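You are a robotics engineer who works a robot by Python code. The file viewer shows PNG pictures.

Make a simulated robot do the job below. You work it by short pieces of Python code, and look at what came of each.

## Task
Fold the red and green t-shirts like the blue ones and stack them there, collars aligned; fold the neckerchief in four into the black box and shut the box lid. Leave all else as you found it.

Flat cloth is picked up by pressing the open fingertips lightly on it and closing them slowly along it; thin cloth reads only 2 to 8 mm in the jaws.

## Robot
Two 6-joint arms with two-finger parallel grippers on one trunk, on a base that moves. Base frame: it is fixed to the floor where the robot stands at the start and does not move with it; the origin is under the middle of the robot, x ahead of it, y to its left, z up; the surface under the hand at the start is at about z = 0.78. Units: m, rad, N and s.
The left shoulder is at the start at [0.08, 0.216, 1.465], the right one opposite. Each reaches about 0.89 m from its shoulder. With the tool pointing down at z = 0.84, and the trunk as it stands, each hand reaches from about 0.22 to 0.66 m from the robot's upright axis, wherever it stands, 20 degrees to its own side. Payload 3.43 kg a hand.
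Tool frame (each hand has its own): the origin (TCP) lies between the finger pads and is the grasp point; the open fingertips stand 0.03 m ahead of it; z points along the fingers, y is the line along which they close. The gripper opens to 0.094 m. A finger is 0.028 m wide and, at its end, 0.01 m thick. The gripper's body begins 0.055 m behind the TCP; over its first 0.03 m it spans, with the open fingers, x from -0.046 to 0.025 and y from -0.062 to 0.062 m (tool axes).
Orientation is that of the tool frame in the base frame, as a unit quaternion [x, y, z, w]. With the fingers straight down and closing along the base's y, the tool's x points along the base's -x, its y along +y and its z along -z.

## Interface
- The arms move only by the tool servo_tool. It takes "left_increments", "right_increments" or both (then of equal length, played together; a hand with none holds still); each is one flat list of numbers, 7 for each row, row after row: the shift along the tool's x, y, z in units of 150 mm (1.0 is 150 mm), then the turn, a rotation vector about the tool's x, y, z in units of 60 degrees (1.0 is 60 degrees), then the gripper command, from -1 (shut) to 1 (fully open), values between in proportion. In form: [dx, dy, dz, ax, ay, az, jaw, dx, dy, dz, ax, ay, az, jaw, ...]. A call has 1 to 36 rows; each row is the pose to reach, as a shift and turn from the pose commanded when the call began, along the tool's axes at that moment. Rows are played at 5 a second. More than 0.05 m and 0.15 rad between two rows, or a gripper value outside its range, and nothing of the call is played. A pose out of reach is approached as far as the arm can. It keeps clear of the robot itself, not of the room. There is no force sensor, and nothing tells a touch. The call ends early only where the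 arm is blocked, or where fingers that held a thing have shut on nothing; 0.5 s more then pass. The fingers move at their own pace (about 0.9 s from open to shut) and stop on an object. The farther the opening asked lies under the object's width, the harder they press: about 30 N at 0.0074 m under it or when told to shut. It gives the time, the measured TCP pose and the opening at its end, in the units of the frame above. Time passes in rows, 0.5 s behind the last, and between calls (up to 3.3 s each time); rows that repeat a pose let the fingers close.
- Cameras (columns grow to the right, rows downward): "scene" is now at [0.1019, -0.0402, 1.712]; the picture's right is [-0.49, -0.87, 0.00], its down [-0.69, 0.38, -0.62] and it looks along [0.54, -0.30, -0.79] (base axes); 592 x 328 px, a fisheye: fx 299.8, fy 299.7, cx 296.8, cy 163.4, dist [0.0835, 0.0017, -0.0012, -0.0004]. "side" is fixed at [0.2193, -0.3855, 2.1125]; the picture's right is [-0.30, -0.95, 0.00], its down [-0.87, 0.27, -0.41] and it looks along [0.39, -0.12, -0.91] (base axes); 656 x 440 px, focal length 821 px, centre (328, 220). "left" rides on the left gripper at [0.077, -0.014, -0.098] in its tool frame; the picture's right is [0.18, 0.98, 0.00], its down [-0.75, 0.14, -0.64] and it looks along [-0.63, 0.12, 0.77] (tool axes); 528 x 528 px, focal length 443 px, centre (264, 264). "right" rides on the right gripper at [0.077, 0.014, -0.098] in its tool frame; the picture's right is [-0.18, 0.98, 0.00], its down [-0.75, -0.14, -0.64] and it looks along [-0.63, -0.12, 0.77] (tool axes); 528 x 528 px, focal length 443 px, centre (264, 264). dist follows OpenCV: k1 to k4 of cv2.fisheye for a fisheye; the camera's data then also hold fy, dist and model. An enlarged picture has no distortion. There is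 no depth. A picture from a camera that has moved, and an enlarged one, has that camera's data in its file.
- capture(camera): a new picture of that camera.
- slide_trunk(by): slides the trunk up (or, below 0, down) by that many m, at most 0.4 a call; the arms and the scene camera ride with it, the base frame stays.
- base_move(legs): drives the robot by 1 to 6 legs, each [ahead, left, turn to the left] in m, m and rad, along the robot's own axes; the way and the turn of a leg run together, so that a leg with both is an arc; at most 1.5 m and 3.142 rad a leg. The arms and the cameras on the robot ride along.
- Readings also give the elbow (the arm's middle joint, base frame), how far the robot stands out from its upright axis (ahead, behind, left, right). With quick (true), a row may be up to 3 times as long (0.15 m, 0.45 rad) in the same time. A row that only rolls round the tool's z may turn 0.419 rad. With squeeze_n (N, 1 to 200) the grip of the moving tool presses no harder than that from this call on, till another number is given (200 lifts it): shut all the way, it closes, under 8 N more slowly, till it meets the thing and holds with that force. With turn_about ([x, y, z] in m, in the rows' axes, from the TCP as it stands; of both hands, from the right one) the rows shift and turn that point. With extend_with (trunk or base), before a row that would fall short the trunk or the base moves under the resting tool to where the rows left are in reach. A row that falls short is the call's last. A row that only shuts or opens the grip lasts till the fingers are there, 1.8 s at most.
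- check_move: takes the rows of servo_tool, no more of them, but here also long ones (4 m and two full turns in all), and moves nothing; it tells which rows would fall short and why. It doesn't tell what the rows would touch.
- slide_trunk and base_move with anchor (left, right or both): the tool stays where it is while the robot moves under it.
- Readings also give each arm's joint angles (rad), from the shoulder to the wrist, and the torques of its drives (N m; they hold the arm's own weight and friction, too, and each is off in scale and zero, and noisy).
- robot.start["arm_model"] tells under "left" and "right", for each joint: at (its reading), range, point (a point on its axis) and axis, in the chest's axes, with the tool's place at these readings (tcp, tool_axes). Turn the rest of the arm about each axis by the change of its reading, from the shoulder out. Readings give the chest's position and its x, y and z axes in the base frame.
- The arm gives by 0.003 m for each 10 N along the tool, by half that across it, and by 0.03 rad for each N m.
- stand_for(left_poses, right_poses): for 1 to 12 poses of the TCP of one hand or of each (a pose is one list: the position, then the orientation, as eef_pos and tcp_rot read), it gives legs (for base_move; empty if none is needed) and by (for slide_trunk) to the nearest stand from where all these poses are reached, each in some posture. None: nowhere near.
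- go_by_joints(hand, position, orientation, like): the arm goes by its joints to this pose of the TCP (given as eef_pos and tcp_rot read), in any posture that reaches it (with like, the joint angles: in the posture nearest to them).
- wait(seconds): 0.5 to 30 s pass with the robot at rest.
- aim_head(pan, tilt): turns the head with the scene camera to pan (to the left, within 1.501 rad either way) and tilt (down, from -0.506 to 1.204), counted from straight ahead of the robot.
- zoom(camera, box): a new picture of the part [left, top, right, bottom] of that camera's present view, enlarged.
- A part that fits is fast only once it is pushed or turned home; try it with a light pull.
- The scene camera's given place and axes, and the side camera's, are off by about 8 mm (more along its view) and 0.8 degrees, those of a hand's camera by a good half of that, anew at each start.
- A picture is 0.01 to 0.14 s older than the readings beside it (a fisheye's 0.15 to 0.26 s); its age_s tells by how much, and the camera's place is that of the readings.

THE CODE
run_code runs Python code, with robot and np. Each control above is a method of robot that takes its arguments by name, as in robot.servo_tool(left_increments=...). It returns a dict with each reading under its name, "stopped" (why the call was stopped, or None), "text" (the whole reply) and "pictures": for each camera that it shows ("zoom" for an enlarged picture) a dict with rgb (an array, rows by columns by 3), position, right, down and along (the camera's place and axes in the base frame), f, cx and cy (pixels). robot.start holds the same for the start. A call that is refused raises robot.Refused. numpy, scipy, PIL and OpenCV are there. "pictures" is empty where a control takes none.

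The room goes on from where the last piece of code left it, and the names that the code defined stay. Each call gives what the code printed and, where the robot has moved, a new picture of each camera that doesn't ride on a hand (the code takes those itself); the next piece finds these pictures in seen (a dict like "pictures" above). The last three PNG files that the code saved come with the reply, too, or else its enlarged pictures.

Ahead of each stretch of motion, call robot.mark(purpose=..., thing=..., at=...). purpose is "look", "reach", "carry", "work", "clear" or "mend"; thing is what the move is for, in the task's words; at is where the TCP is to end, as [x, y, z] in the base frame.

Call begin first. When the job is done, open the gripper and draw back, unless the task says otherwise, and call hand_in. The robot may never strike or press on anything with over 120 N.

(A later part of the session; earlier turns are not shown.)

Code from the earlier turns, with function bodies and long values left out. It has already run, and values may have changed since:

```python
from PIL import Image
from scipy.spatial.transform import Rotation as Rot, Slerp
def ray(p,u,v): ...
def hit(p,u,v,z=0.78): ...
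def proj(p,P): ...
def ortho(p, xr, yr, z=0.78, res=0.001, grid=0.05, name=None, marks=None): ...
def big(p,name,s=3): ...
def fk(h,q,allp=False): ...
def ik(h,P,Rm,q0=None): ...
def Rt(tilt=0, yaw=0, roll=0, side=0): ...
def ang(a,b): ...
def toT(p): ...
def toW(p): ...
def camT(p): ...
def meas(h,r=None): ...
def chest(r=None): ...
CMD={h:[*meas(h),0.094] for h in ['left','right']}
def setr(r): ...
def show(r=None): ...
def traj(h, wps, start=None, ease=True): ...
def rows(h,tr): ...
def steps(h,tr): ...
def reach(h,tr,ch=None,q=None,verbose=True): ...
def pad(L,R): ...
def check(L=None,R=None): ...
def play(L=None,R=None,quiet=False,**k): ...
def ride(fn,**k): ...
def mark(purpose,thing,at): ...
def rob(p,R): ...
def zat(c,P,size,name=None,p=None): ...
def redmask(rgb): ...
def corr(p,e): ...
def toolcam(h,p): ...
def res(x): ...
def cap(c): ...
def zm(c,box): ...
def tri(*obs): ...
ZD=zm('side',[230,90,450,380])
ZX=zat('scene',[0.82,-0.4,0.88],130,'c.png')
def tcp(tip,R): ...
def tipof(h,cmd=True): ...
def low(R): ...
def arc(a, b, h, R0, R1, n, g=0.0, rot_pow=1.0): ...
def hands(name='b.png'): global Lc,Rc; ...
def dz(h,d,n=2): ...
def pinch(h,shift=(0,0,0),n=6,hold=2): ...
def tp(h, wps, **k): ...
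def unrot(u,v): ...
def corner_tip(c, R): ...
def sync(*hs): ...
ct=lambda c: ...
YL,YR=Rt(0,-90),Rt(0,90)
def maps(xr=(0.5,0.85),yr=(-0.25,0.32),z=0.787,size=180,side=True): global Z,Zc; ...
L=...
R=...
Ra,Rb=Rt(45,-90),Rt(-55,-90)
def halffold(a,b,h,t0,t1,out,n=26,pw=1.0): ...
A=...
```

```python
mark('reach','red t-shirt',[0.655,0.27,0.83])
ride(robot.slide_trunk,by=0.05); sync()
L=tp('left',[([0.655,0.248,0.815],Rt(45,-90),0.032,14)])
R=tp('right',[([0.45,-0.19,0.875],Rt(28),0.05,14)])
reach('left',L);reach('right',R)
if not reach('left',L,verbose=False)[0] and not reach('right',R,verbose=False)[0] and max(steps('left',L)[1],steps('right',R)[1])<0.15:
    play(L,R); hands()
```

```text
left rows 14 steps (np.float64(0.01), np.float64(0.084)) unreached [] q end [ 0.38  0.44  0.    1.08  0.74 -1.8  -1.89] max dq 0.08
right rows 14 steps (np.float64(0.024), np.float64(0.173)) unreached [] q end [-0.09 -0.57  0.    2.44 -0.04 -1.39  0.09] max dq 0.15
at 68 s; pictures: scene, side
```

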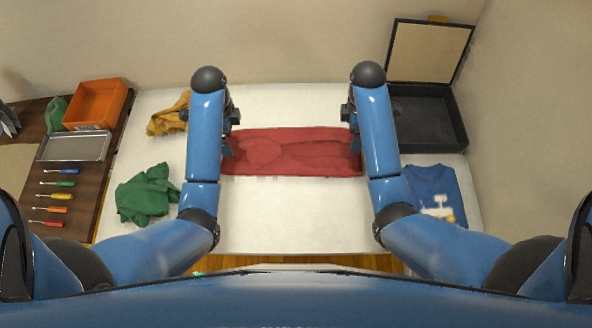

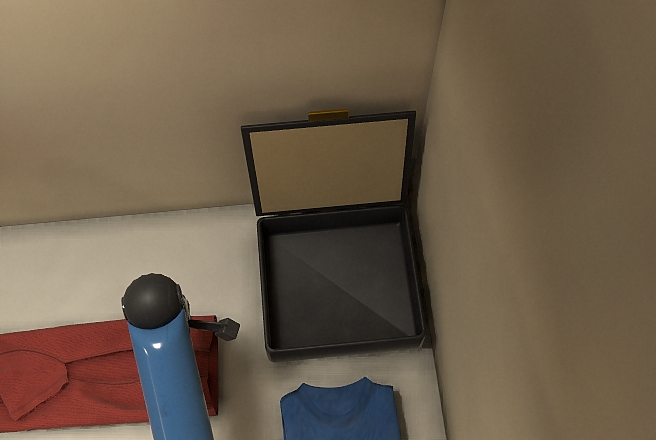

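```python
_play=play
def play(L=None,R=None,quiet=False,**k):
    L,R=pad(L,R); T={'left':L,'right':R}; hs=[h for h in T if T[h]]; O={h:[] for h in hs}
    lim=(0.145,0.44) if k.get('quick') else (0.048,0.146)
    prev={h:tuple(CMD[h]) for h in hs}
    for i in range(len(T[hs[0]])):
        m=1
        for h in hs:
            p,Rr,g=T[h][i]
            m=max(m,int(np.ceil(np.linalg.norm(p-prev[h][0])/lim[0])),int(np.ceil(np.linalg.norm(Rot.from_matrix(prev[h][1].T@Rr).as_rotvec())/lim[1])))
        for h in hs:
            p,Rr,g=T[h][i]; p0,R0,g0=prev[h]; rv=Rot.from_matrix(Rr@R0.T).as_rotvec()
            for j in range(1,m+1): O[h].append((p0+(p-p0)*j/m,Rot.from_rotvec(rv*j/m).as_matrix()@R0,g0+(g-g0)*j/m))
            prev[h]=(p,Rr,g)
    return _play(O.get('left'),O.get('right'),quiet=quiet,**k)
L=tp('left',[([0.655,0.248,0.815],Rt(45,-90),0.032,17)])
R=tp('right',[([0.46,-0.19,0.875],Rt(28),0.05,17)])
play(L,R,quiet=True)
r=ride(robot.base_move,legs=[[0.03,-0.162,0.0]],anchor='left'); print(r['text'][-700:]); show(); hands(); maps(side=False,size=200)
```

```text
51, 0.607, -1.841, -2.238]
left_joint torques: [2.49, 19.43, 0.12, 6.06, 0.82, -0.7, 0.23]
left_elbow: [0.458, 0.137, 1.092]
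right_eef_pos: [0.3942, -0.4392, 0.9024]
right_tcp_rot: [0.1, 0.965, -0.026, 0.24]
right_finger_gap: 0.0498
right_joint angles: [-0.091, -0.534, 0.0, 2.428, -0.045, -1.407, 0.091]
right_joint torques: [-0.83, 0.13, -0.05, 8.05, -0.05, 0.53, 0.05]
right_elbow: [-0.011, -0.385, 1.018]
trunk travel left (down, up): [-0.68, 0.16]
robot x, y, heading: [0.1058, -0.1734, -0.203]
stands out: [0.57, 0.39, 0.63, 0.36]
chest position: [0.1062, -0.1739, 1.3487]
chest axes: [[0.9795, -0.2015, -0.0002], [0.2015, 0.9795, -0.0008], [0.0003, 0.0008, 1.0]]
head pan, tilt: [0.002, 1.098]
left at [0.654  0.2716 0.8362] off cmd [-1.   2.4 -0. ] rot err [ 0.  -0.  -0.1] gap 0.032 tq [2.49, 19.43, 0.12, 6.06, 0.82, -0.7, 0.23]
right at [ 0.4757 -0.3493  0.9024] off cmd [  29.8 -159.3    0.9] rot err [-0.1  0.1 -0.1] gap 0.0498 tq [-0.83, 0.13, -0.05, 8.05, -0.05, 0.53, 0.05]
stopped None | chest [ 0.14  -0.149  1.349] clock 75.8
at 76 s; pictures: scene, side, b.png, a.png
```

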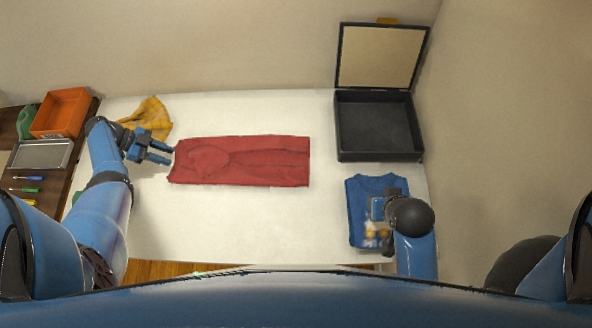

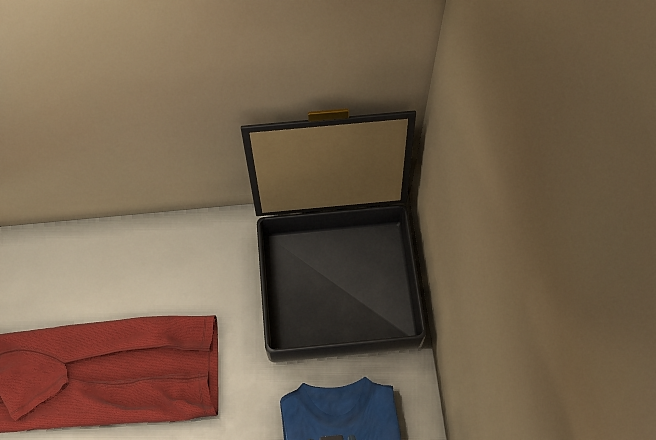

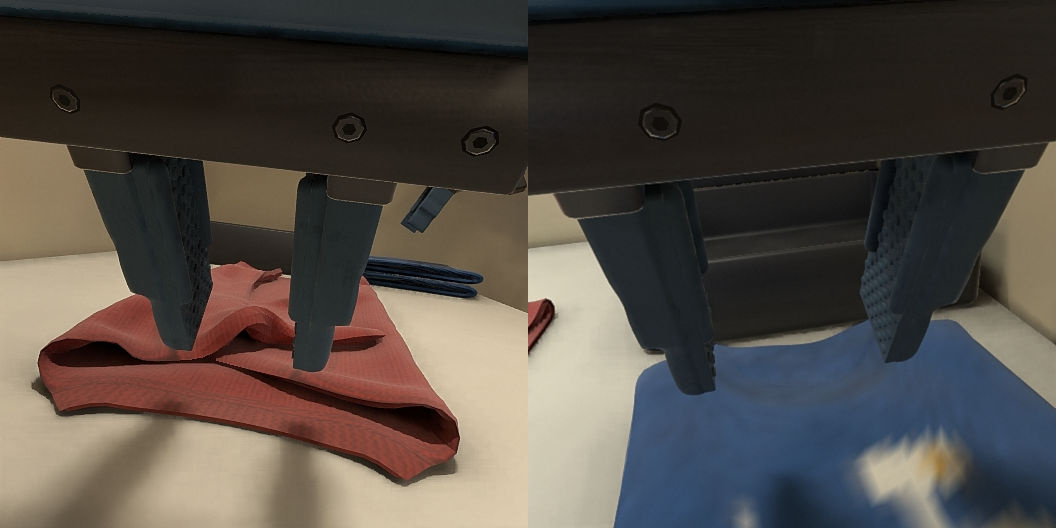

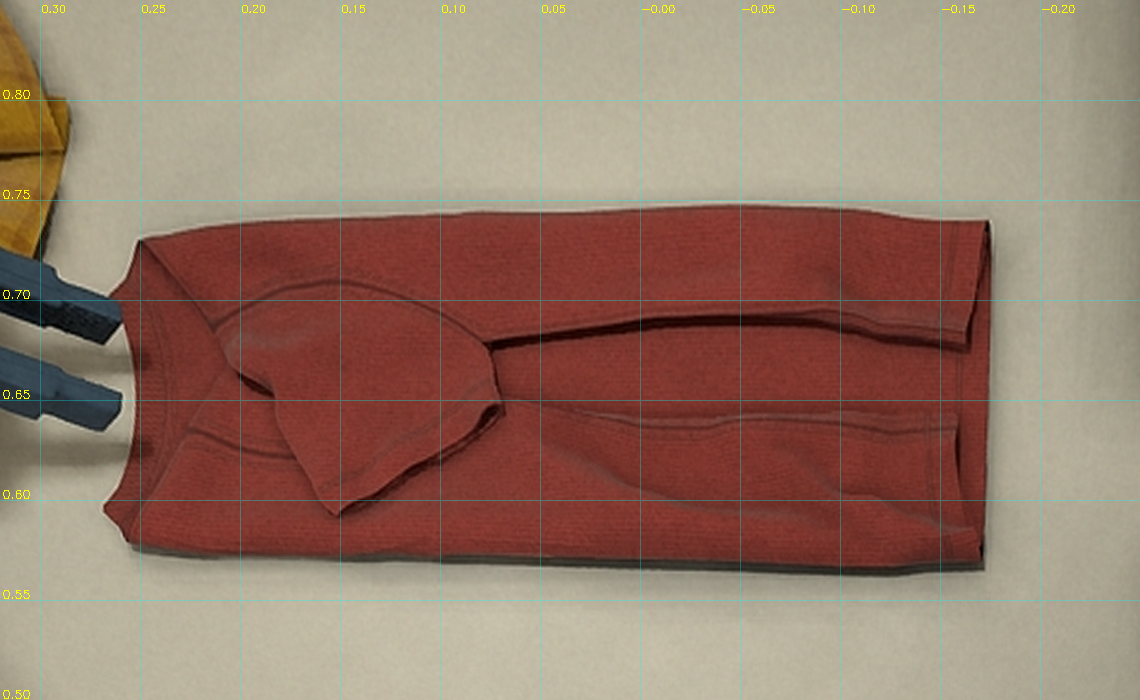

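```python
def ride(fn,**k):
    c0,C0=chest(); r=setr(fn(**k)); c1,C1=chest(); a=k.get('anchor')
    for h in CMD:
        if a not in (h,'both'): CMD[h][1]=C1@C0.T@CMD[h][1]
    sync(); return r
sync()
Ra=Rt(45,-90)
g=corner_tip([0.652,0.240,0.7800],Ra)
mark('reach','red t-shirt',tcp(g,Ra))
play(tp('left',[(g,Ra,0.038,5)]))
play(pinch('left',n=6)); hands()
```

```text
left at [0.652  0.2522 0.8126] off cmd [-0.   0.2  2.2] rot err [ 0.  -0.  -0.1] gap 0.037 tq [1.88, 17.08, 0.14, 4.72, 0.53, -0.35, 0.14]
right at [ 0.4756 -0.3499  0.9023] off cmd [-0.1 -0.6 -0.1] rot err [-0.   0.1 -0. ] gap 0.0498 tq [-0.65, -0.02, 0.09, 7.87, -0.01, 0.62, 0.04]
stopped None | chest [ 0.139 -0.149  1.349] clock 77.0
left at [0.6523 0.2516 0.8125] off cmd [ 0.3 -0.4  2.1] rot err [0. 0. 0.] gap 0.002 tq [3.15, 16.85, 0.15, 4.62, 0.02, -0.21, 0.24]
right at [ 0.4753 -0.3503  0.9023] off cmd [-0.4 -1.  -0.1] rot err [-0. -0. -0.] gap 0.0498 tq [-0.5, -0.03, 0.01, 8.13, 0.03, 0.56, 0.03]
stopped None | chest [ 0.139 -0.15   1.349] clock 80.4
at 81 s; pictures: scene, side, b.png
```

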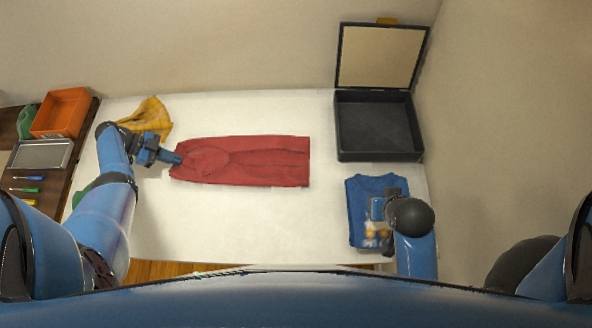

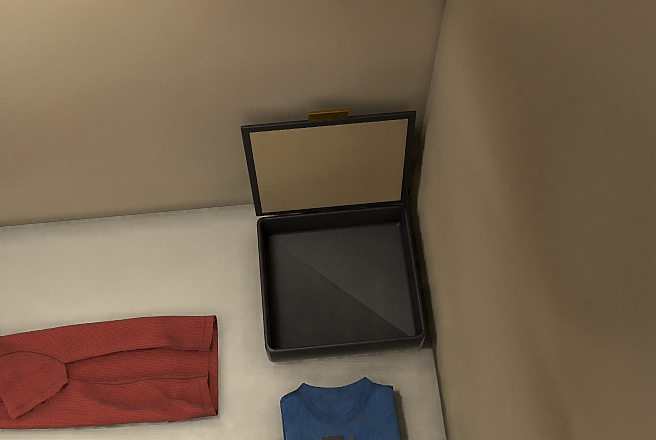

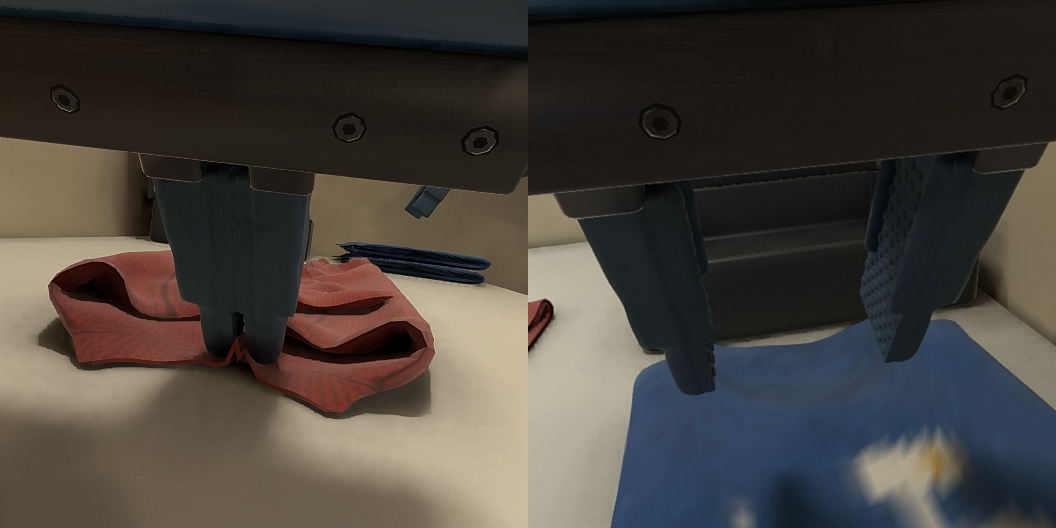

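```python
A=halffold(tipof('left')+[0,0,0.002],[0.655,-0.112,0.828],0.125,45,-50,20,n=28)[1:]
b,qs=reach('left',A)
print(robot.check_move(left_increments=rows('left',A))['text'][:500])
if not b:
    mark('work','red t-shirt',A[-1][0])
    play(A); hands(); maps(size=200)
```

```text
left rows 28 steps (np.float64(0.026), np.float64(0.074)) unreached [] q end [-0.69  0.74  0.    0.53 -0.66 -1.85 -0.88] max dq 0.2
every row is in reach
left at [ 0.6538 -0.136   0.847 ] off cmd [-1.2 -1.1 -0.3] rot err [-0.2 -0.2 -0.5] gap 0.002 tq [2.4, 20.17, -0.1, 5.53, -0.58, -0.83, 0.1]
right at [ 0.476  -0.3503  0.902 ] off cmd [ 0.3 -1.1 -0.4] rot err [-0.   0.1 -0. ] gap 0.0498 tq [-0.15, 0.31, -0.11, 8.06, 0.11, 0.49, -0.02]
stopped None | chest [ 0.14  -0.15   1.349] clock 86.6
at 87 s; pictures: scene, side, b.png, a.png, c.png
```

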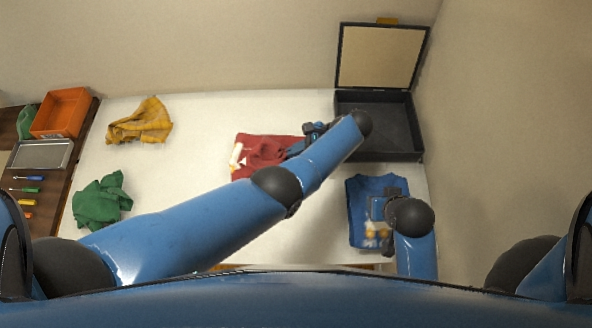

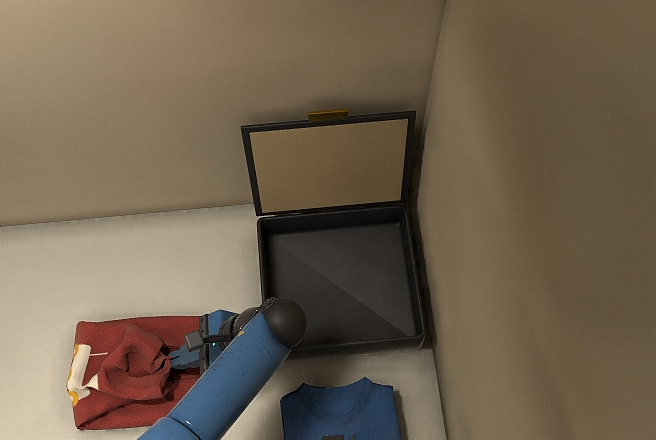

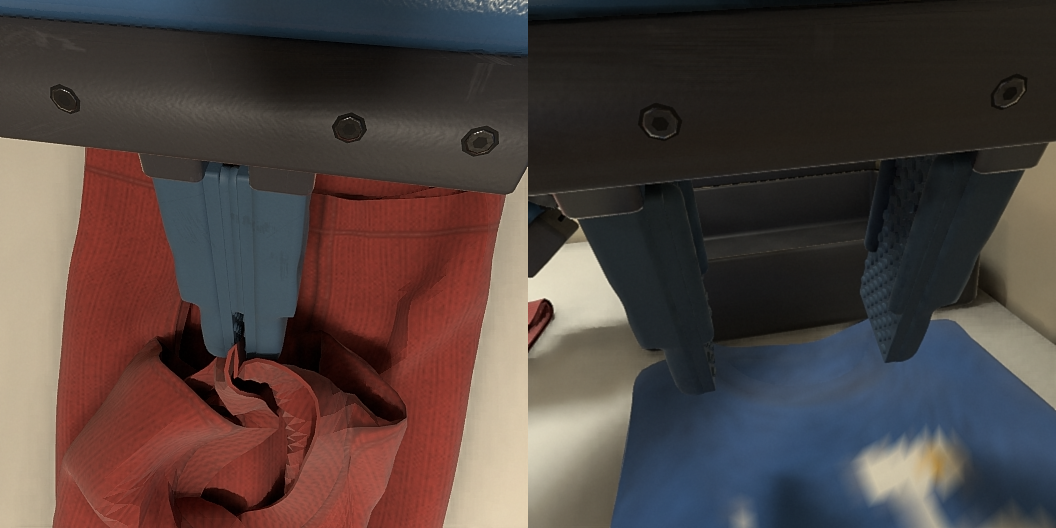

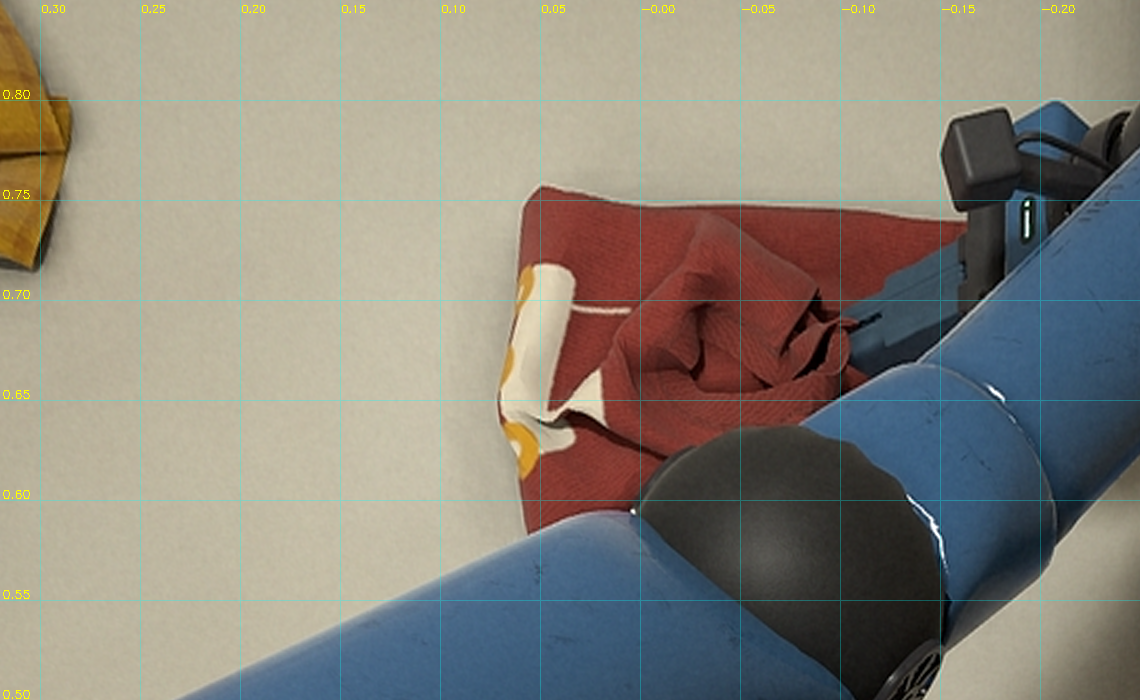

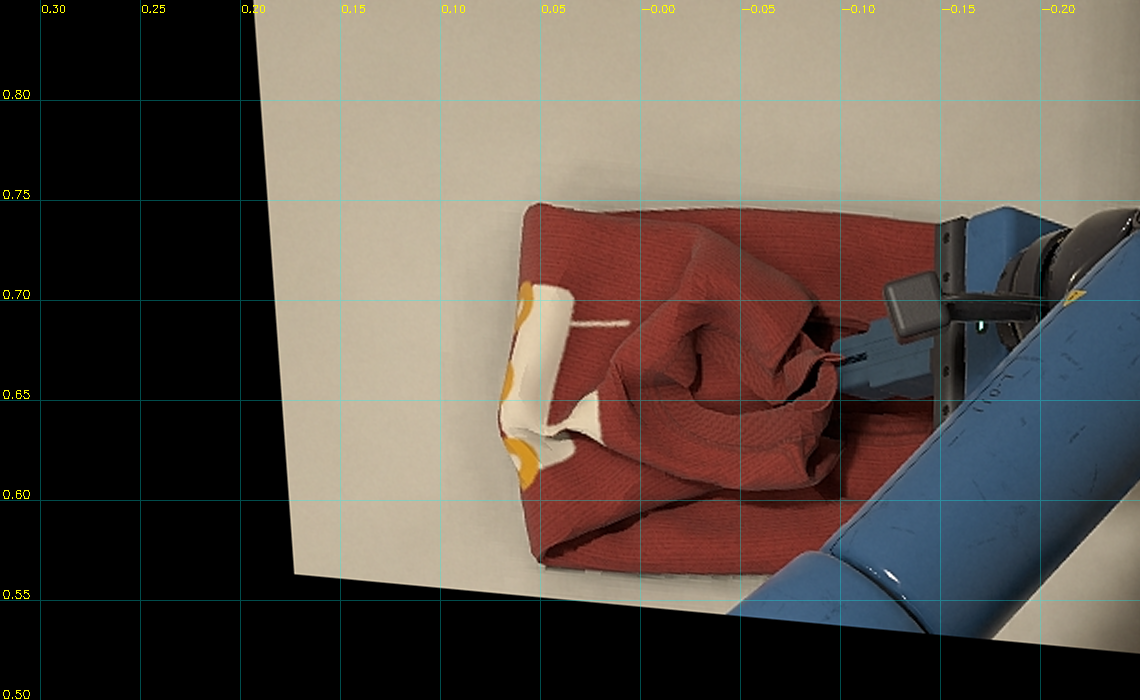

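```python
Za=zat('scene',[0.66,-0.03,0.81],90,'a.png')
Zb=zm('side',[55,305,205,440]); Image.fromarray(Zb['rgb']).save('b.png')
```

```text
at 87 s; pictures: a.png, b.png
```

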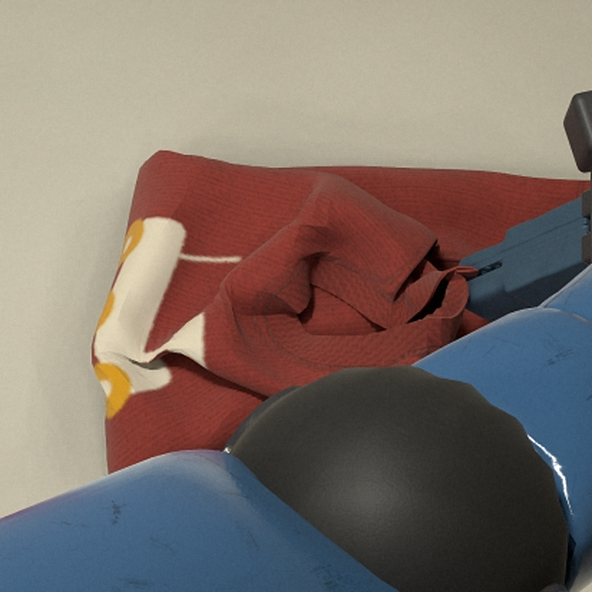

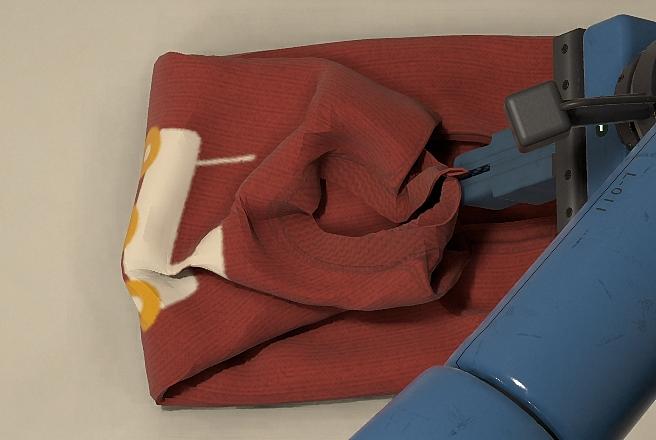

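```python
Rm=Rot.from_euler('y',-27,degrees=True).as_matrix()@Rt(5,-90)
Rq=Rot.from_euler('y',-20,degrees=True).as_matrix()@Rt(-25,-90)
A=tp('left',[([0.655,-0.06,0.925],Rq,0,7),([0.655,0.06,0.975],Rm,0,8)])
b,_=reach('left',A)
if not b:
    mark('mend','red t-shirt',A[-1][0])
    play(A); hands()
    Za=zat('scene',[0.66,0.03,0.86],130,'a.png')
    Zb=zm('side',[0,260,220,440]); Image.fromarray(Zb['rgb']).save('c.png')
```

```text
left rows 15 steps (np.float64(0.024), np.float64(0.106)) unreached [] q end [ 0.04  0.1   0.    2.23  0.11 -1.86 -1.58] max dq 0.23
left at [0.6406 0.0616 1.0015] off cmd [-0.8 -1.  -0.1] rot err [ 0.3 -0.2 -0.2] gap 0.002 tq [2.75, 10.33, 0.15, 6.16, 0.09, 0.4, 0.17]
right at [ 0.4757 -0.3501  0.9022] off cmd [-0.  -0.8 -0.2] rot err [-0.   0.1 -0. ] gap 0.0498 tq [-0.76, 0.2, -0.06, 8.11, 0.02, 0.55, 0.03]
stopped None | chest [ 0.139 -0.15   1.349] clock 90.2
at 91 s; pictures: scene, side, b.png, a.png, c.png
```

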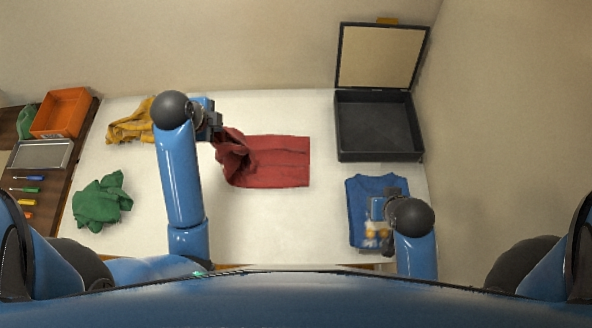

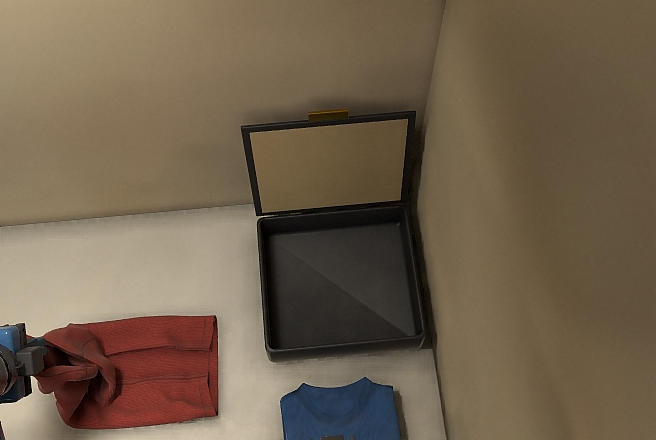

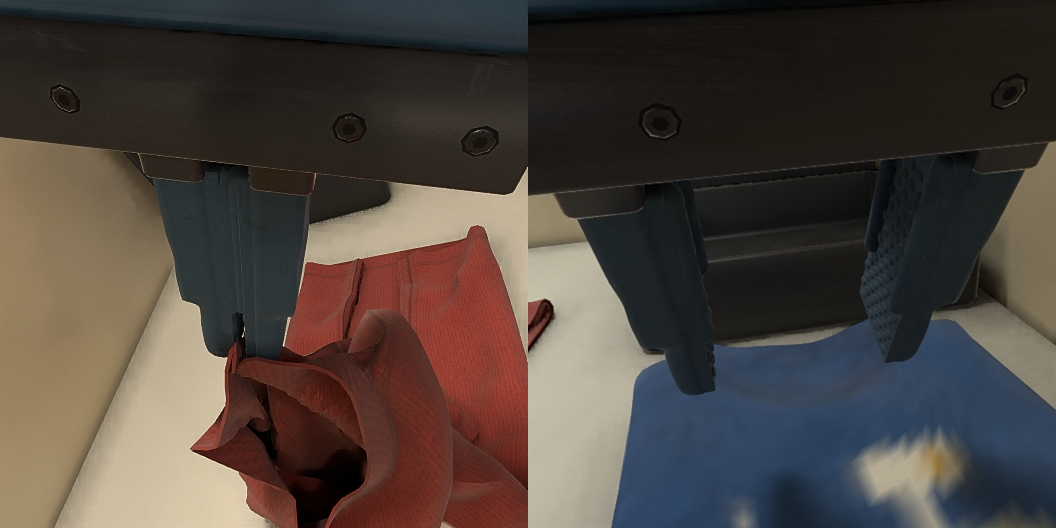

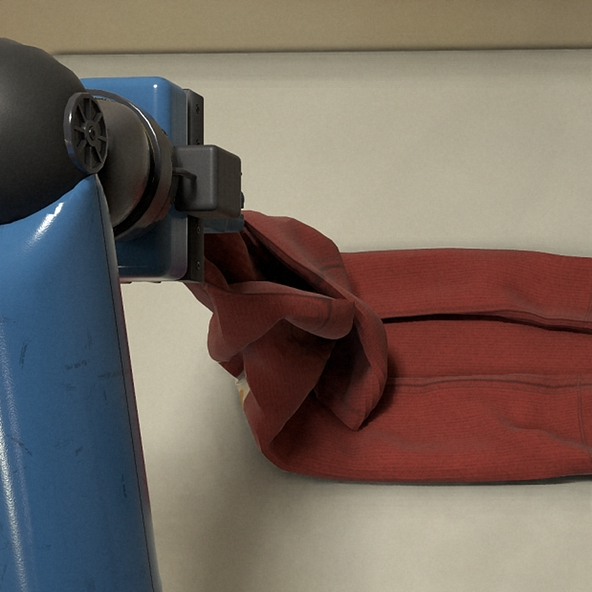

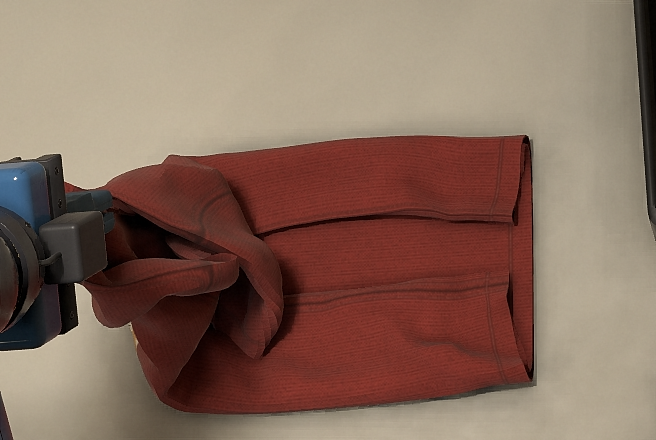

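```python
Rq=Rot.from_euler('y',-18,degrees=True).as_matrix()@Rt(28,-90)
A=tp('left',[([0.654,0.175,0.91],Rq,0,8),([0.652,0.238,0.793],Ra,0,8)])
b,_=reach('left',A)
if all(e<0.006 for i,e in b):
    mark('mend','red t-shirt',A[-1][0])
    play(A); hands(); maps(size=200,side=False)
```

```text
left rows 16 steps (np.float64(0.024), np.float64(0.071)) unreached [] q end [ 0.66  0.69  0.    0.57  0.6  -1.77 -2.27] max dq 0.19
left at [0.6521 0.2585 0.8142] off cmd [ 0.1 -0.8 -0. ] rot err [ 0.2 -0.2 -0.2] gap 0.002 tq [2.2, 19.33, -0.03, 6.08, 0.62, -0.77, 0.31]
right at [ 0.4756 -0.35    0.9022] off cmd [-0.1 -0.7 -0.2] rot err [-0.   0.1 -0. ] gap 0.0498 tq [-0.77, 0.39, -0.04, 8.08, 0.02, 0.51, 0.03]
stopped None | chest [ 0.14  -0.15   1.349] clock 94.3
at 94 s; pictures: scene, side, b.png, a.png
```

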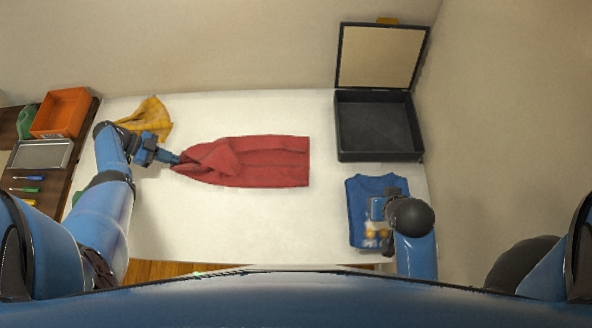

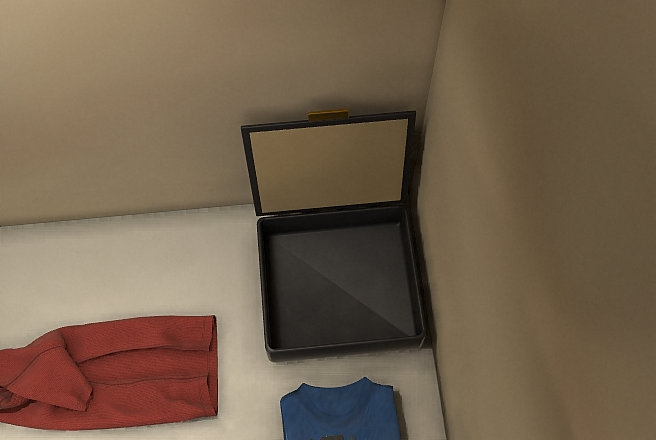

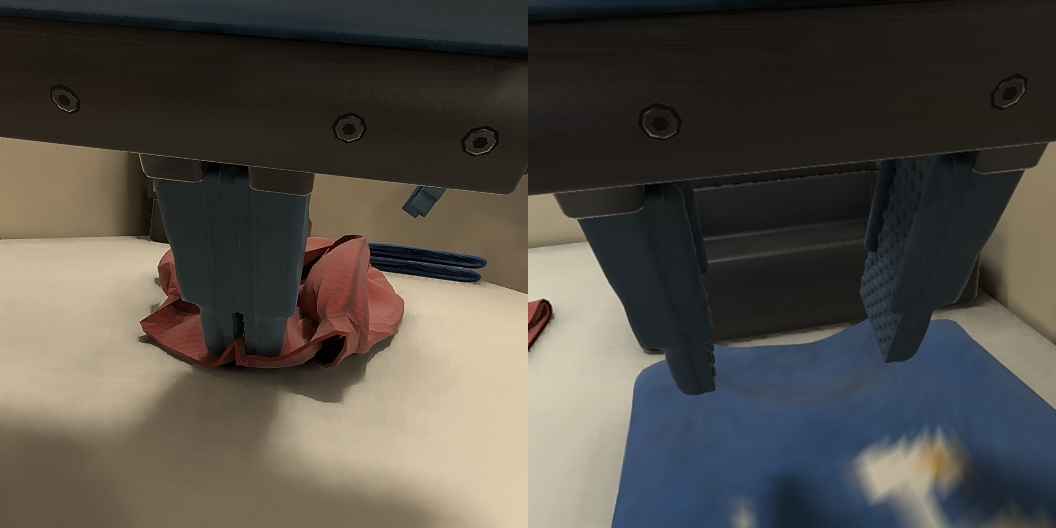

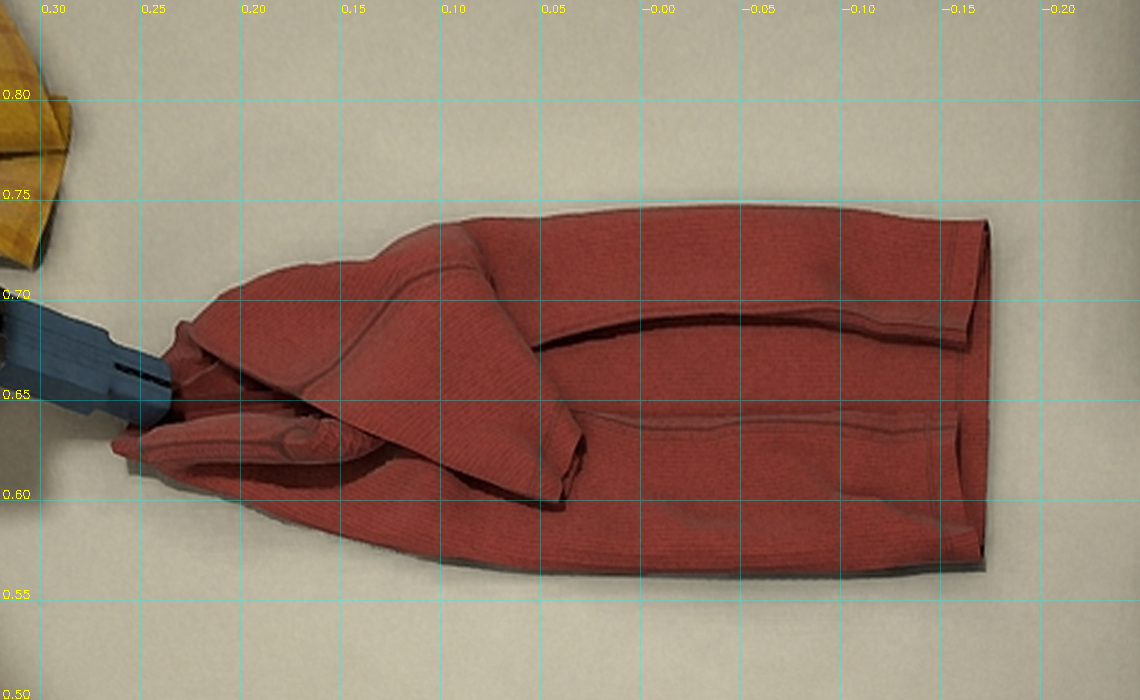

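```python
sync('right')
Rh=Rt(15,-90)
g=corner_tip([0.653,-0.150,0.7835],Rh)
R=tp('right',[([0.60,-0.20,0.875],Rt(20,-55),0.08,9),(g+[0,0,0.025],Rh,0.094,7),(g,Rh,0.094,4)])
reach('right',R)
def turnpath(n,s0=0,s1=1,zr=0.7835):
    Lo=[];Ro=[]
    for i in range(1,n+1):
        t=i/n; s=s0+(s1-s0)*(0.4*t+0.6*(3*t*t-2*t**3)); a=np.pi/2*s
        c=np.array([0.6525+(0.606-0.6525)*s,0.047+(-0.10-0.047)*s**2]); d=np.array([-np.sin(a),np.cos(a)])
        Rl=Rt(45-27*s,-90+90*s); Rr=Rt(15,-90+90*s)
        Lo.append((tcp(corner_tip([*(c+0.200*d),0.784+0.006*min(1,4*s)],Rl),Rl),Rl,0.0))
        Ro.append((tcp(corner_tip([*(c-0.197*d),zr],Rr),Rr),Rr,0.094))
    return Lo,Ro
Lo,Ro=turnpath(26); reach('left',Lo); reach('right',Ro,q=reach('right',R,verbose=False)[1][-1])
mark('mend','red t-shirt',R[-1][0])
play(None,R); hands()
```

```text
right rows 20 steps (np.float64(0.03), np.float64(0.143)) unreached [] q end [-0.54  0.44  0.    1.18 -0.23 -1.75  2.09] max dq 0.19
left rows 26 steps (np.float64(0.025), np.float64(0.082)) unreached [] q end [-0.92 -0.41  0.    2.15 -0.25 -1.54  0.9 ] max dq 0.31
right rows 26 steps (np.float64(0.28), np.float64(1.556)) unreached [(17, np.float64(0.003)), (18, np.float64(0.003)), (19, np.float64(0.004)), (20, np.float64(0.004)), (21, np.float64(0.003)), (22, np.float64(0.003)), (23, np.float64(0.002))] q end [-0.46  0.96  0.    0.22 -0.14 -0.94  0.53] max dq 0.12
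left at [0.6521 0.2582 0.8145] off cmd [ 0.1 -1.   0.3] rot err [ 0.2 -0.2 -0.2] gap 0.0018 tq [2.89, 20.2, -0.29, 5.97, 0.61, -0.65, 0.19]
right at [ 0.6532 -0.155   0.8167] off cmd [ 0.2 -0.2  0.9] rot err [-0.1 -0.2  0. ] gap 0.092 tq [-0.58, 14.94, -0.06, 6.34, 0.05, 0.22, 0.07]
stopped None | chest [ 0.139 -0.15   1.349] clock 98.6
at 99 s; pictures: scene, side, b.png
```

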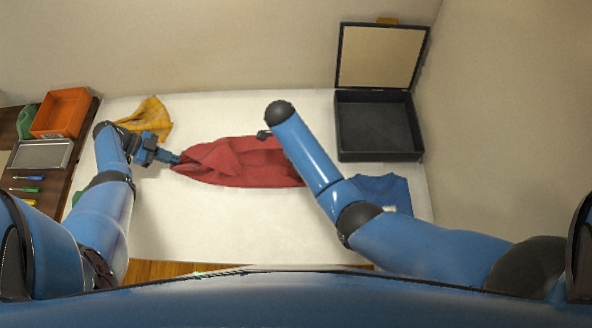

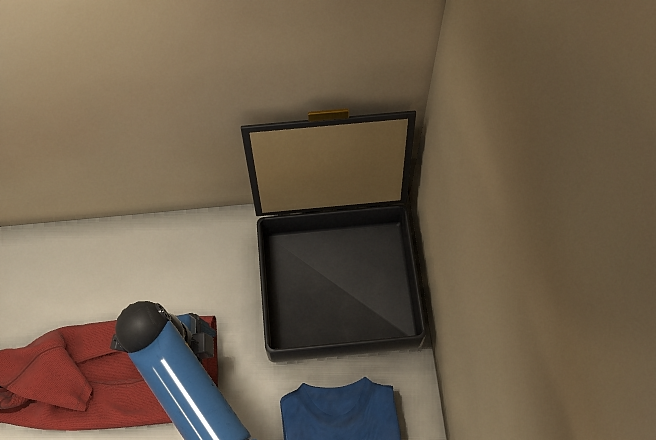

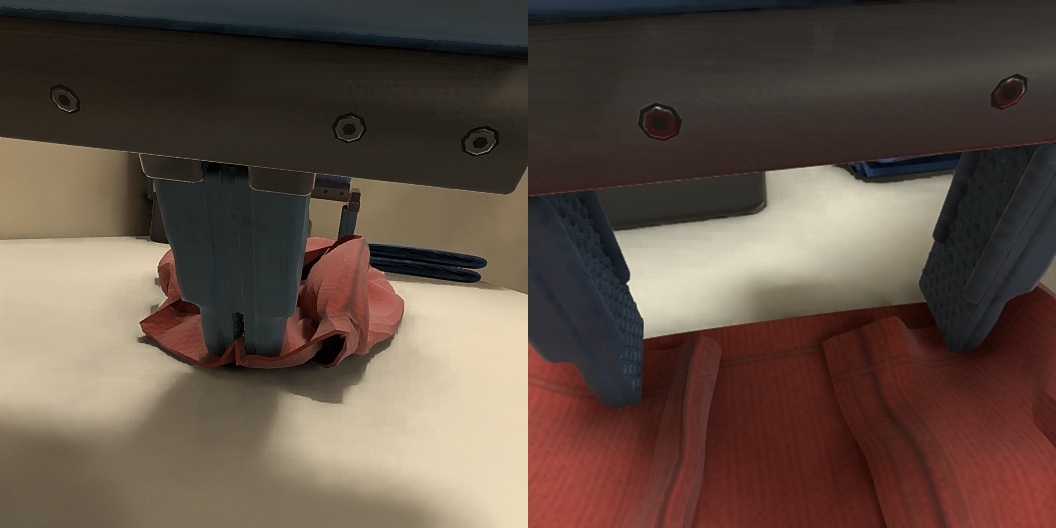

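```python
def turnpath(n,s0=0,s1=1,zr=0.7827):
    Lo=[];Ro=[]
    for i in range(1,n+1):
        t=i/n; s=s0+(s1-s0)*(0.4*t+0.6*(3*t*t-2*t**3)); a=np.pi/2*s
        c=np.array([0.6525+(0.596-0.6525)*s**0.8,0.047+(-0.10-0.047)*s**1.8]); d=np.array([-np.sin(a),np.cos(a)])
        Rl=Rt(45-27*s,-90+90*s); Rr=Rt(15+9*s,-90+90*s)
        Lo.append((tcp(corner_tip([*(c+0.200*d),0.784+0.006*min(1,4*s)],Rl),Rl),Rl,0.0))
        Ro.append((tcp(corner_tip([*(c-0.197*d),zr],Rr),Rr),Rr,0.094))
    return Lo,Ro
Lo,Ro=turnpath(26); b1,_=reach('left',Lo); b2,_=reach('right',Ro)
print(robot.check_move(left_increments=rows('left',Lo),right_increments=rows('right',Ro))['text'][:500])
if not b1 and not b2:
    Lo,Ro=turnpath(9,0,0.33)
    mark('work','red t-shirt',Lo[-1][0])
    play(Lo,Ro); hands(); maps(xr=(0.4,0.85),size=200)
```

```text
left rows 26 steps (np.float64(0.024), np.float64(0.082)) unreached [] q end [-0.96 -0.43  0.    2.16 -0.26 -1.55  0.94] max dq 0.33
right rows 26 steps (np.float64(0.01), np.float64(0.079)) unreached [] q end [-0.49  0.64  0.    0.8  -0.22 -1.08  0.57] max dq 0.07
left hand would fall short: row 13, 14, 15, 16, 17, 18, 19, 20, 21, 22, 23, 24, 25, 26 (row 13: the arm would meet the robot's body; short by 0.02 m and 0.07 rad; another posture of the arm reaches the last pose; with extend_with the robot looks for a place from which the rows are in reach)
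left at [0.5261 0.2068 0.8225] off cmd [-0.5 -0.2  0.6] rot err [ 0.  -0.1 -0.2] gap 0.0018 tq [3.27, 7.77, -0.17, 7.6, 0.83, -0.33, 0.22]
right at [ 0.7276 -0.1467  0.8168] off cmd [-0.8  0.1  1.6] rot err [-0.1  0.  -0.3] gap 0.092 tq [-0.01, 16.81, -0.18, 6.78, -0.18, 0.22, -0.07]
stopped None | chest [ 0.139 -0.15   1.349] clock 100.9
at 101 s; pictures: scene, side, b.png, a.png, c.png
```

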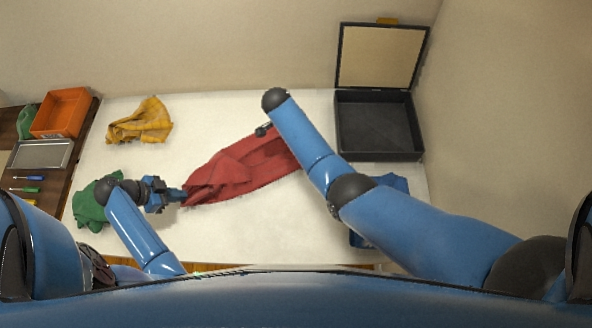

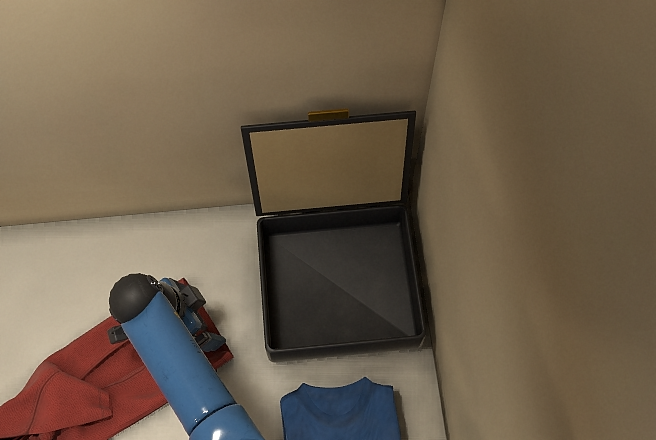

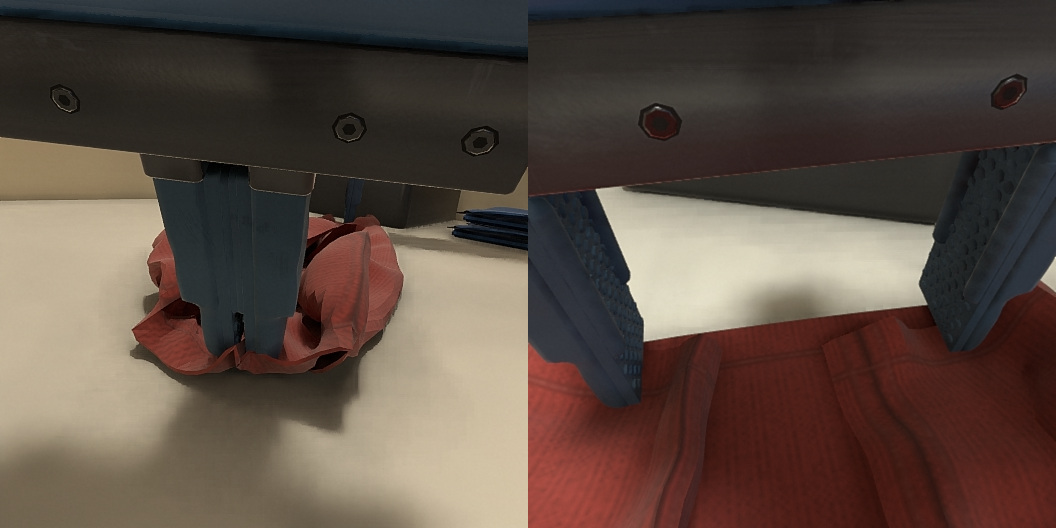

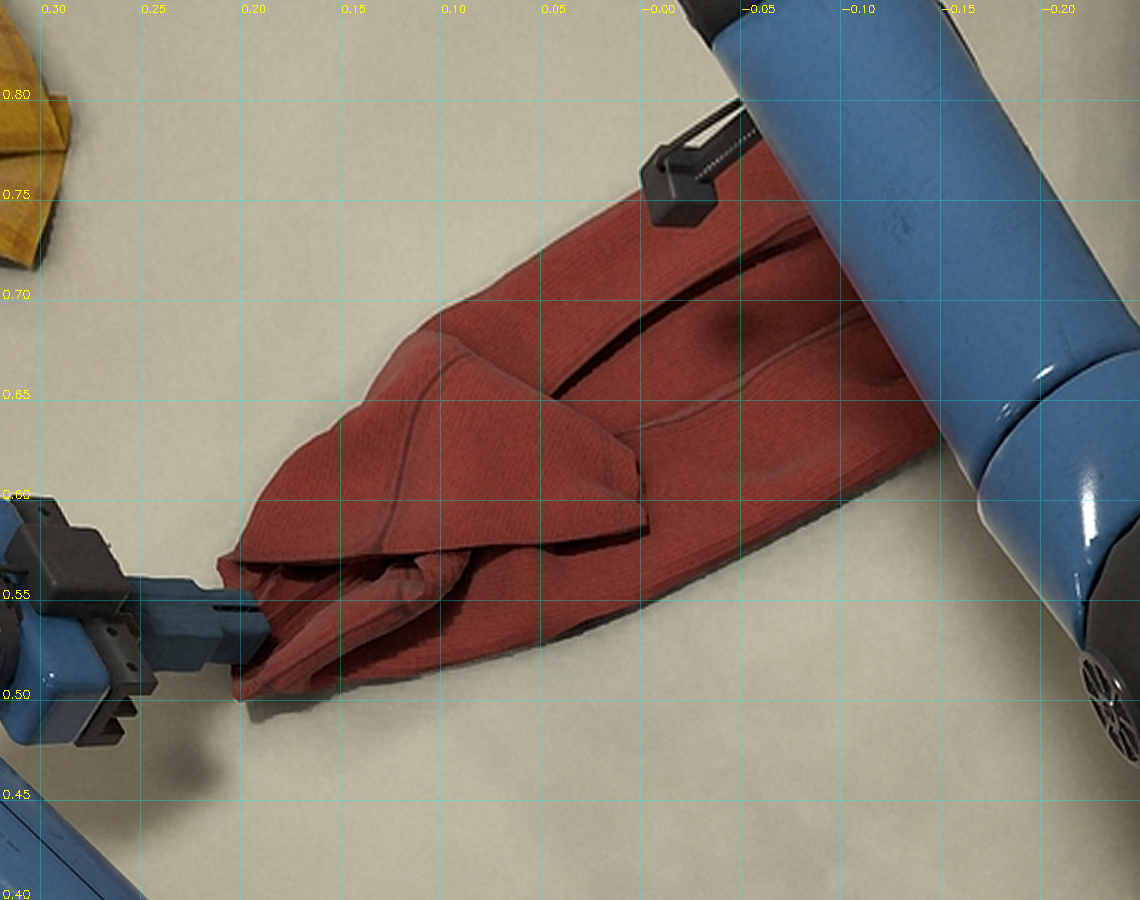

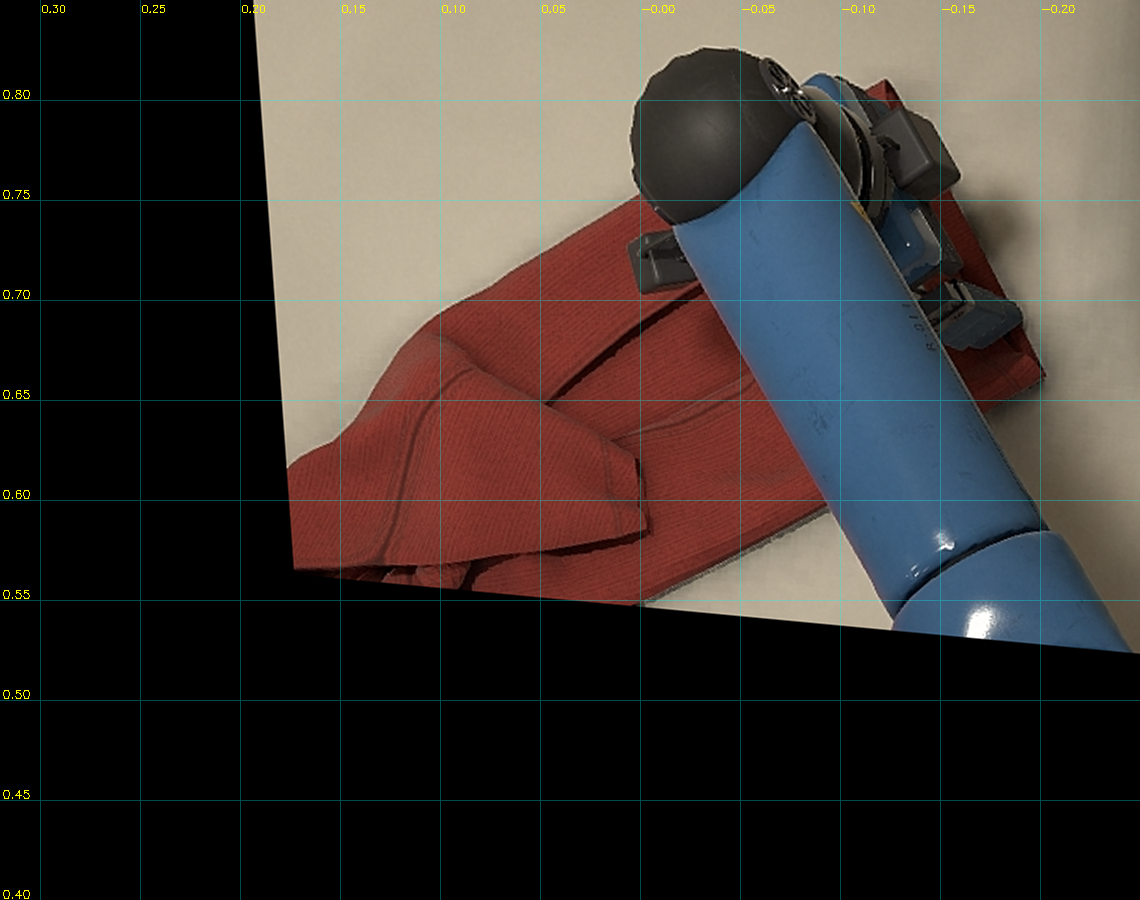

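```python
s0=0.33; c0=np.array([0.6525+(0.596-0.6525)*s0**0.8,0.047+(-0.10-0.047)*s0**1.8]); tl0=45-27*s0; tr0=15+9*s0
def turn2(n,cend,tl1,tr1,zr=0.7827):
    Lo=[];Ro=[]
    for i in range(1,n+1):
        t=i/n; w=0.4*t+0.6*(3*t*t-2*t**3); s=s0+(1-s0)*w; a=np.pi/2*s
        c=c0+(np.array(cend)-c0)*w; d=np.array([-np.sin(a),np.cos(a)])
        Rl=Rt(tl0+(tl1-tl0)*min(1,t*2.2),-90+90*s); Rr=Rt(tr0+(tr1-tr0)*w,-90+90*s)
        Lo.append((tcp(corner_tip([*(c+0.200*d),0.790],Rl),Rl),Rl,0.0))
        Ro.append((tcp(corner_tip([*(c-0.197*d),zr],Rr),Rr),Rr,0.094))
    return Lo,Ro
for cend,tl1,tr1 in [((0.61,-0.10),8,28),((0.62,-0.10),5,32)]:
    Lo,Ro=turn2(20,cend,tl1,tr1); b1,_=reach('left',Lo); b2,_=reach('right',Ro)
    print(robot.check_move(left_increments=rows('left',Lo),right_increments=rows('right',Ro))['text'][:500])
```

```text
left rows 20 steps (np.float64(0.021), np.float64(0.086)) unreached [] q end [-0.77 -0.32  0.    2.1  -0.1  -1.68  0.75] max dq 0.18
right rows 20 steps (np.float64(0.007), np.float64(0.069)) unreached [] q end [-0.49  0.65  0.    0.77 -0.27 -0.99  0.6 ] max dq 0.06
every row is in reach
left rows 20 steps (np.float64(0.021), np.float64(0.09)) unreached [] q end [-0.71 -0.27  0.    2.07 -0.06 -1.73  0.7 ] max dq 0.18
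right rows 20 steps (np.float64(0.008), np.float64(0.07)) unreached [] q end [-0.5   0.64  0.    0.76 -0.32 -0.92  0.63] max dq 0.06
every row is in reach
at 101 s; pictures: scene, side
```

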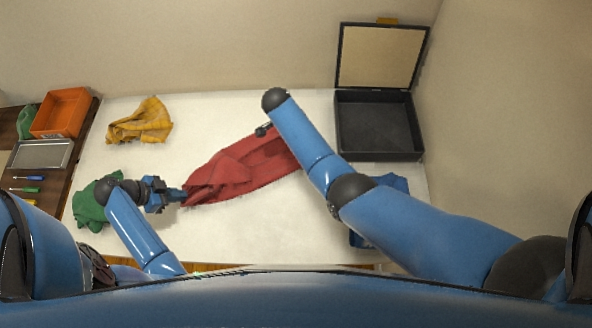

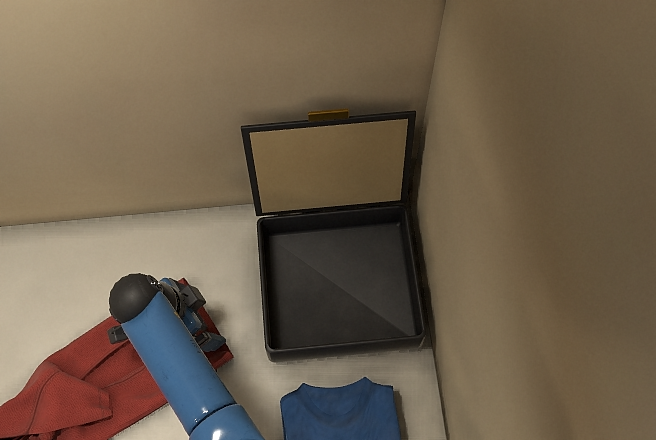

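```python
Lo,Ro=turn2(20,(0.61,-0.10),8,28)
mark('work','red t-shirt',Lo[-1][0])
play(Lo,Ro,quiet=True)
R8=Rt(8); c=corner_tip([0.410,-0.10,0.7808],R8)
L=tp('left',[(c,R8,0,3),(c,R8,0.07,9),(c,R8,0.07,1),(c+[0,0.005,0.03],R8,0.07,3),([0.42,0.02,0.87],Rt(18),0.04,7)])
R=tp('right',[(tipof('right')+[0,0,0.05],None,0.094,4),([0.62,-0.20,0.88],Rt(20),0.06,9),([0.45,-0.235,0.87],Rt(18),0.04,10)])
reach('left',L);reach('right',R)
print(robot.check_move(left_increments=rows('left',L),right_increments=rows('right',R))['text'][:500])
```

```text
left rows 23 steps (np.float64(0.026), np.float64(0.037)) unreached [] q end [-0.35 -0.61  0.    2.49 -0.1  -1.59  0.33] max dq 0.09
right rows 23 steps (np.float64(0.033), np.float64(0.022)) unreached [] q end [-0.69 -0.38  0.    2.37 -0.2  -1.74  0.63] max dq 0.14
every row is in reach
at 106 s; pictures: scene, side
```

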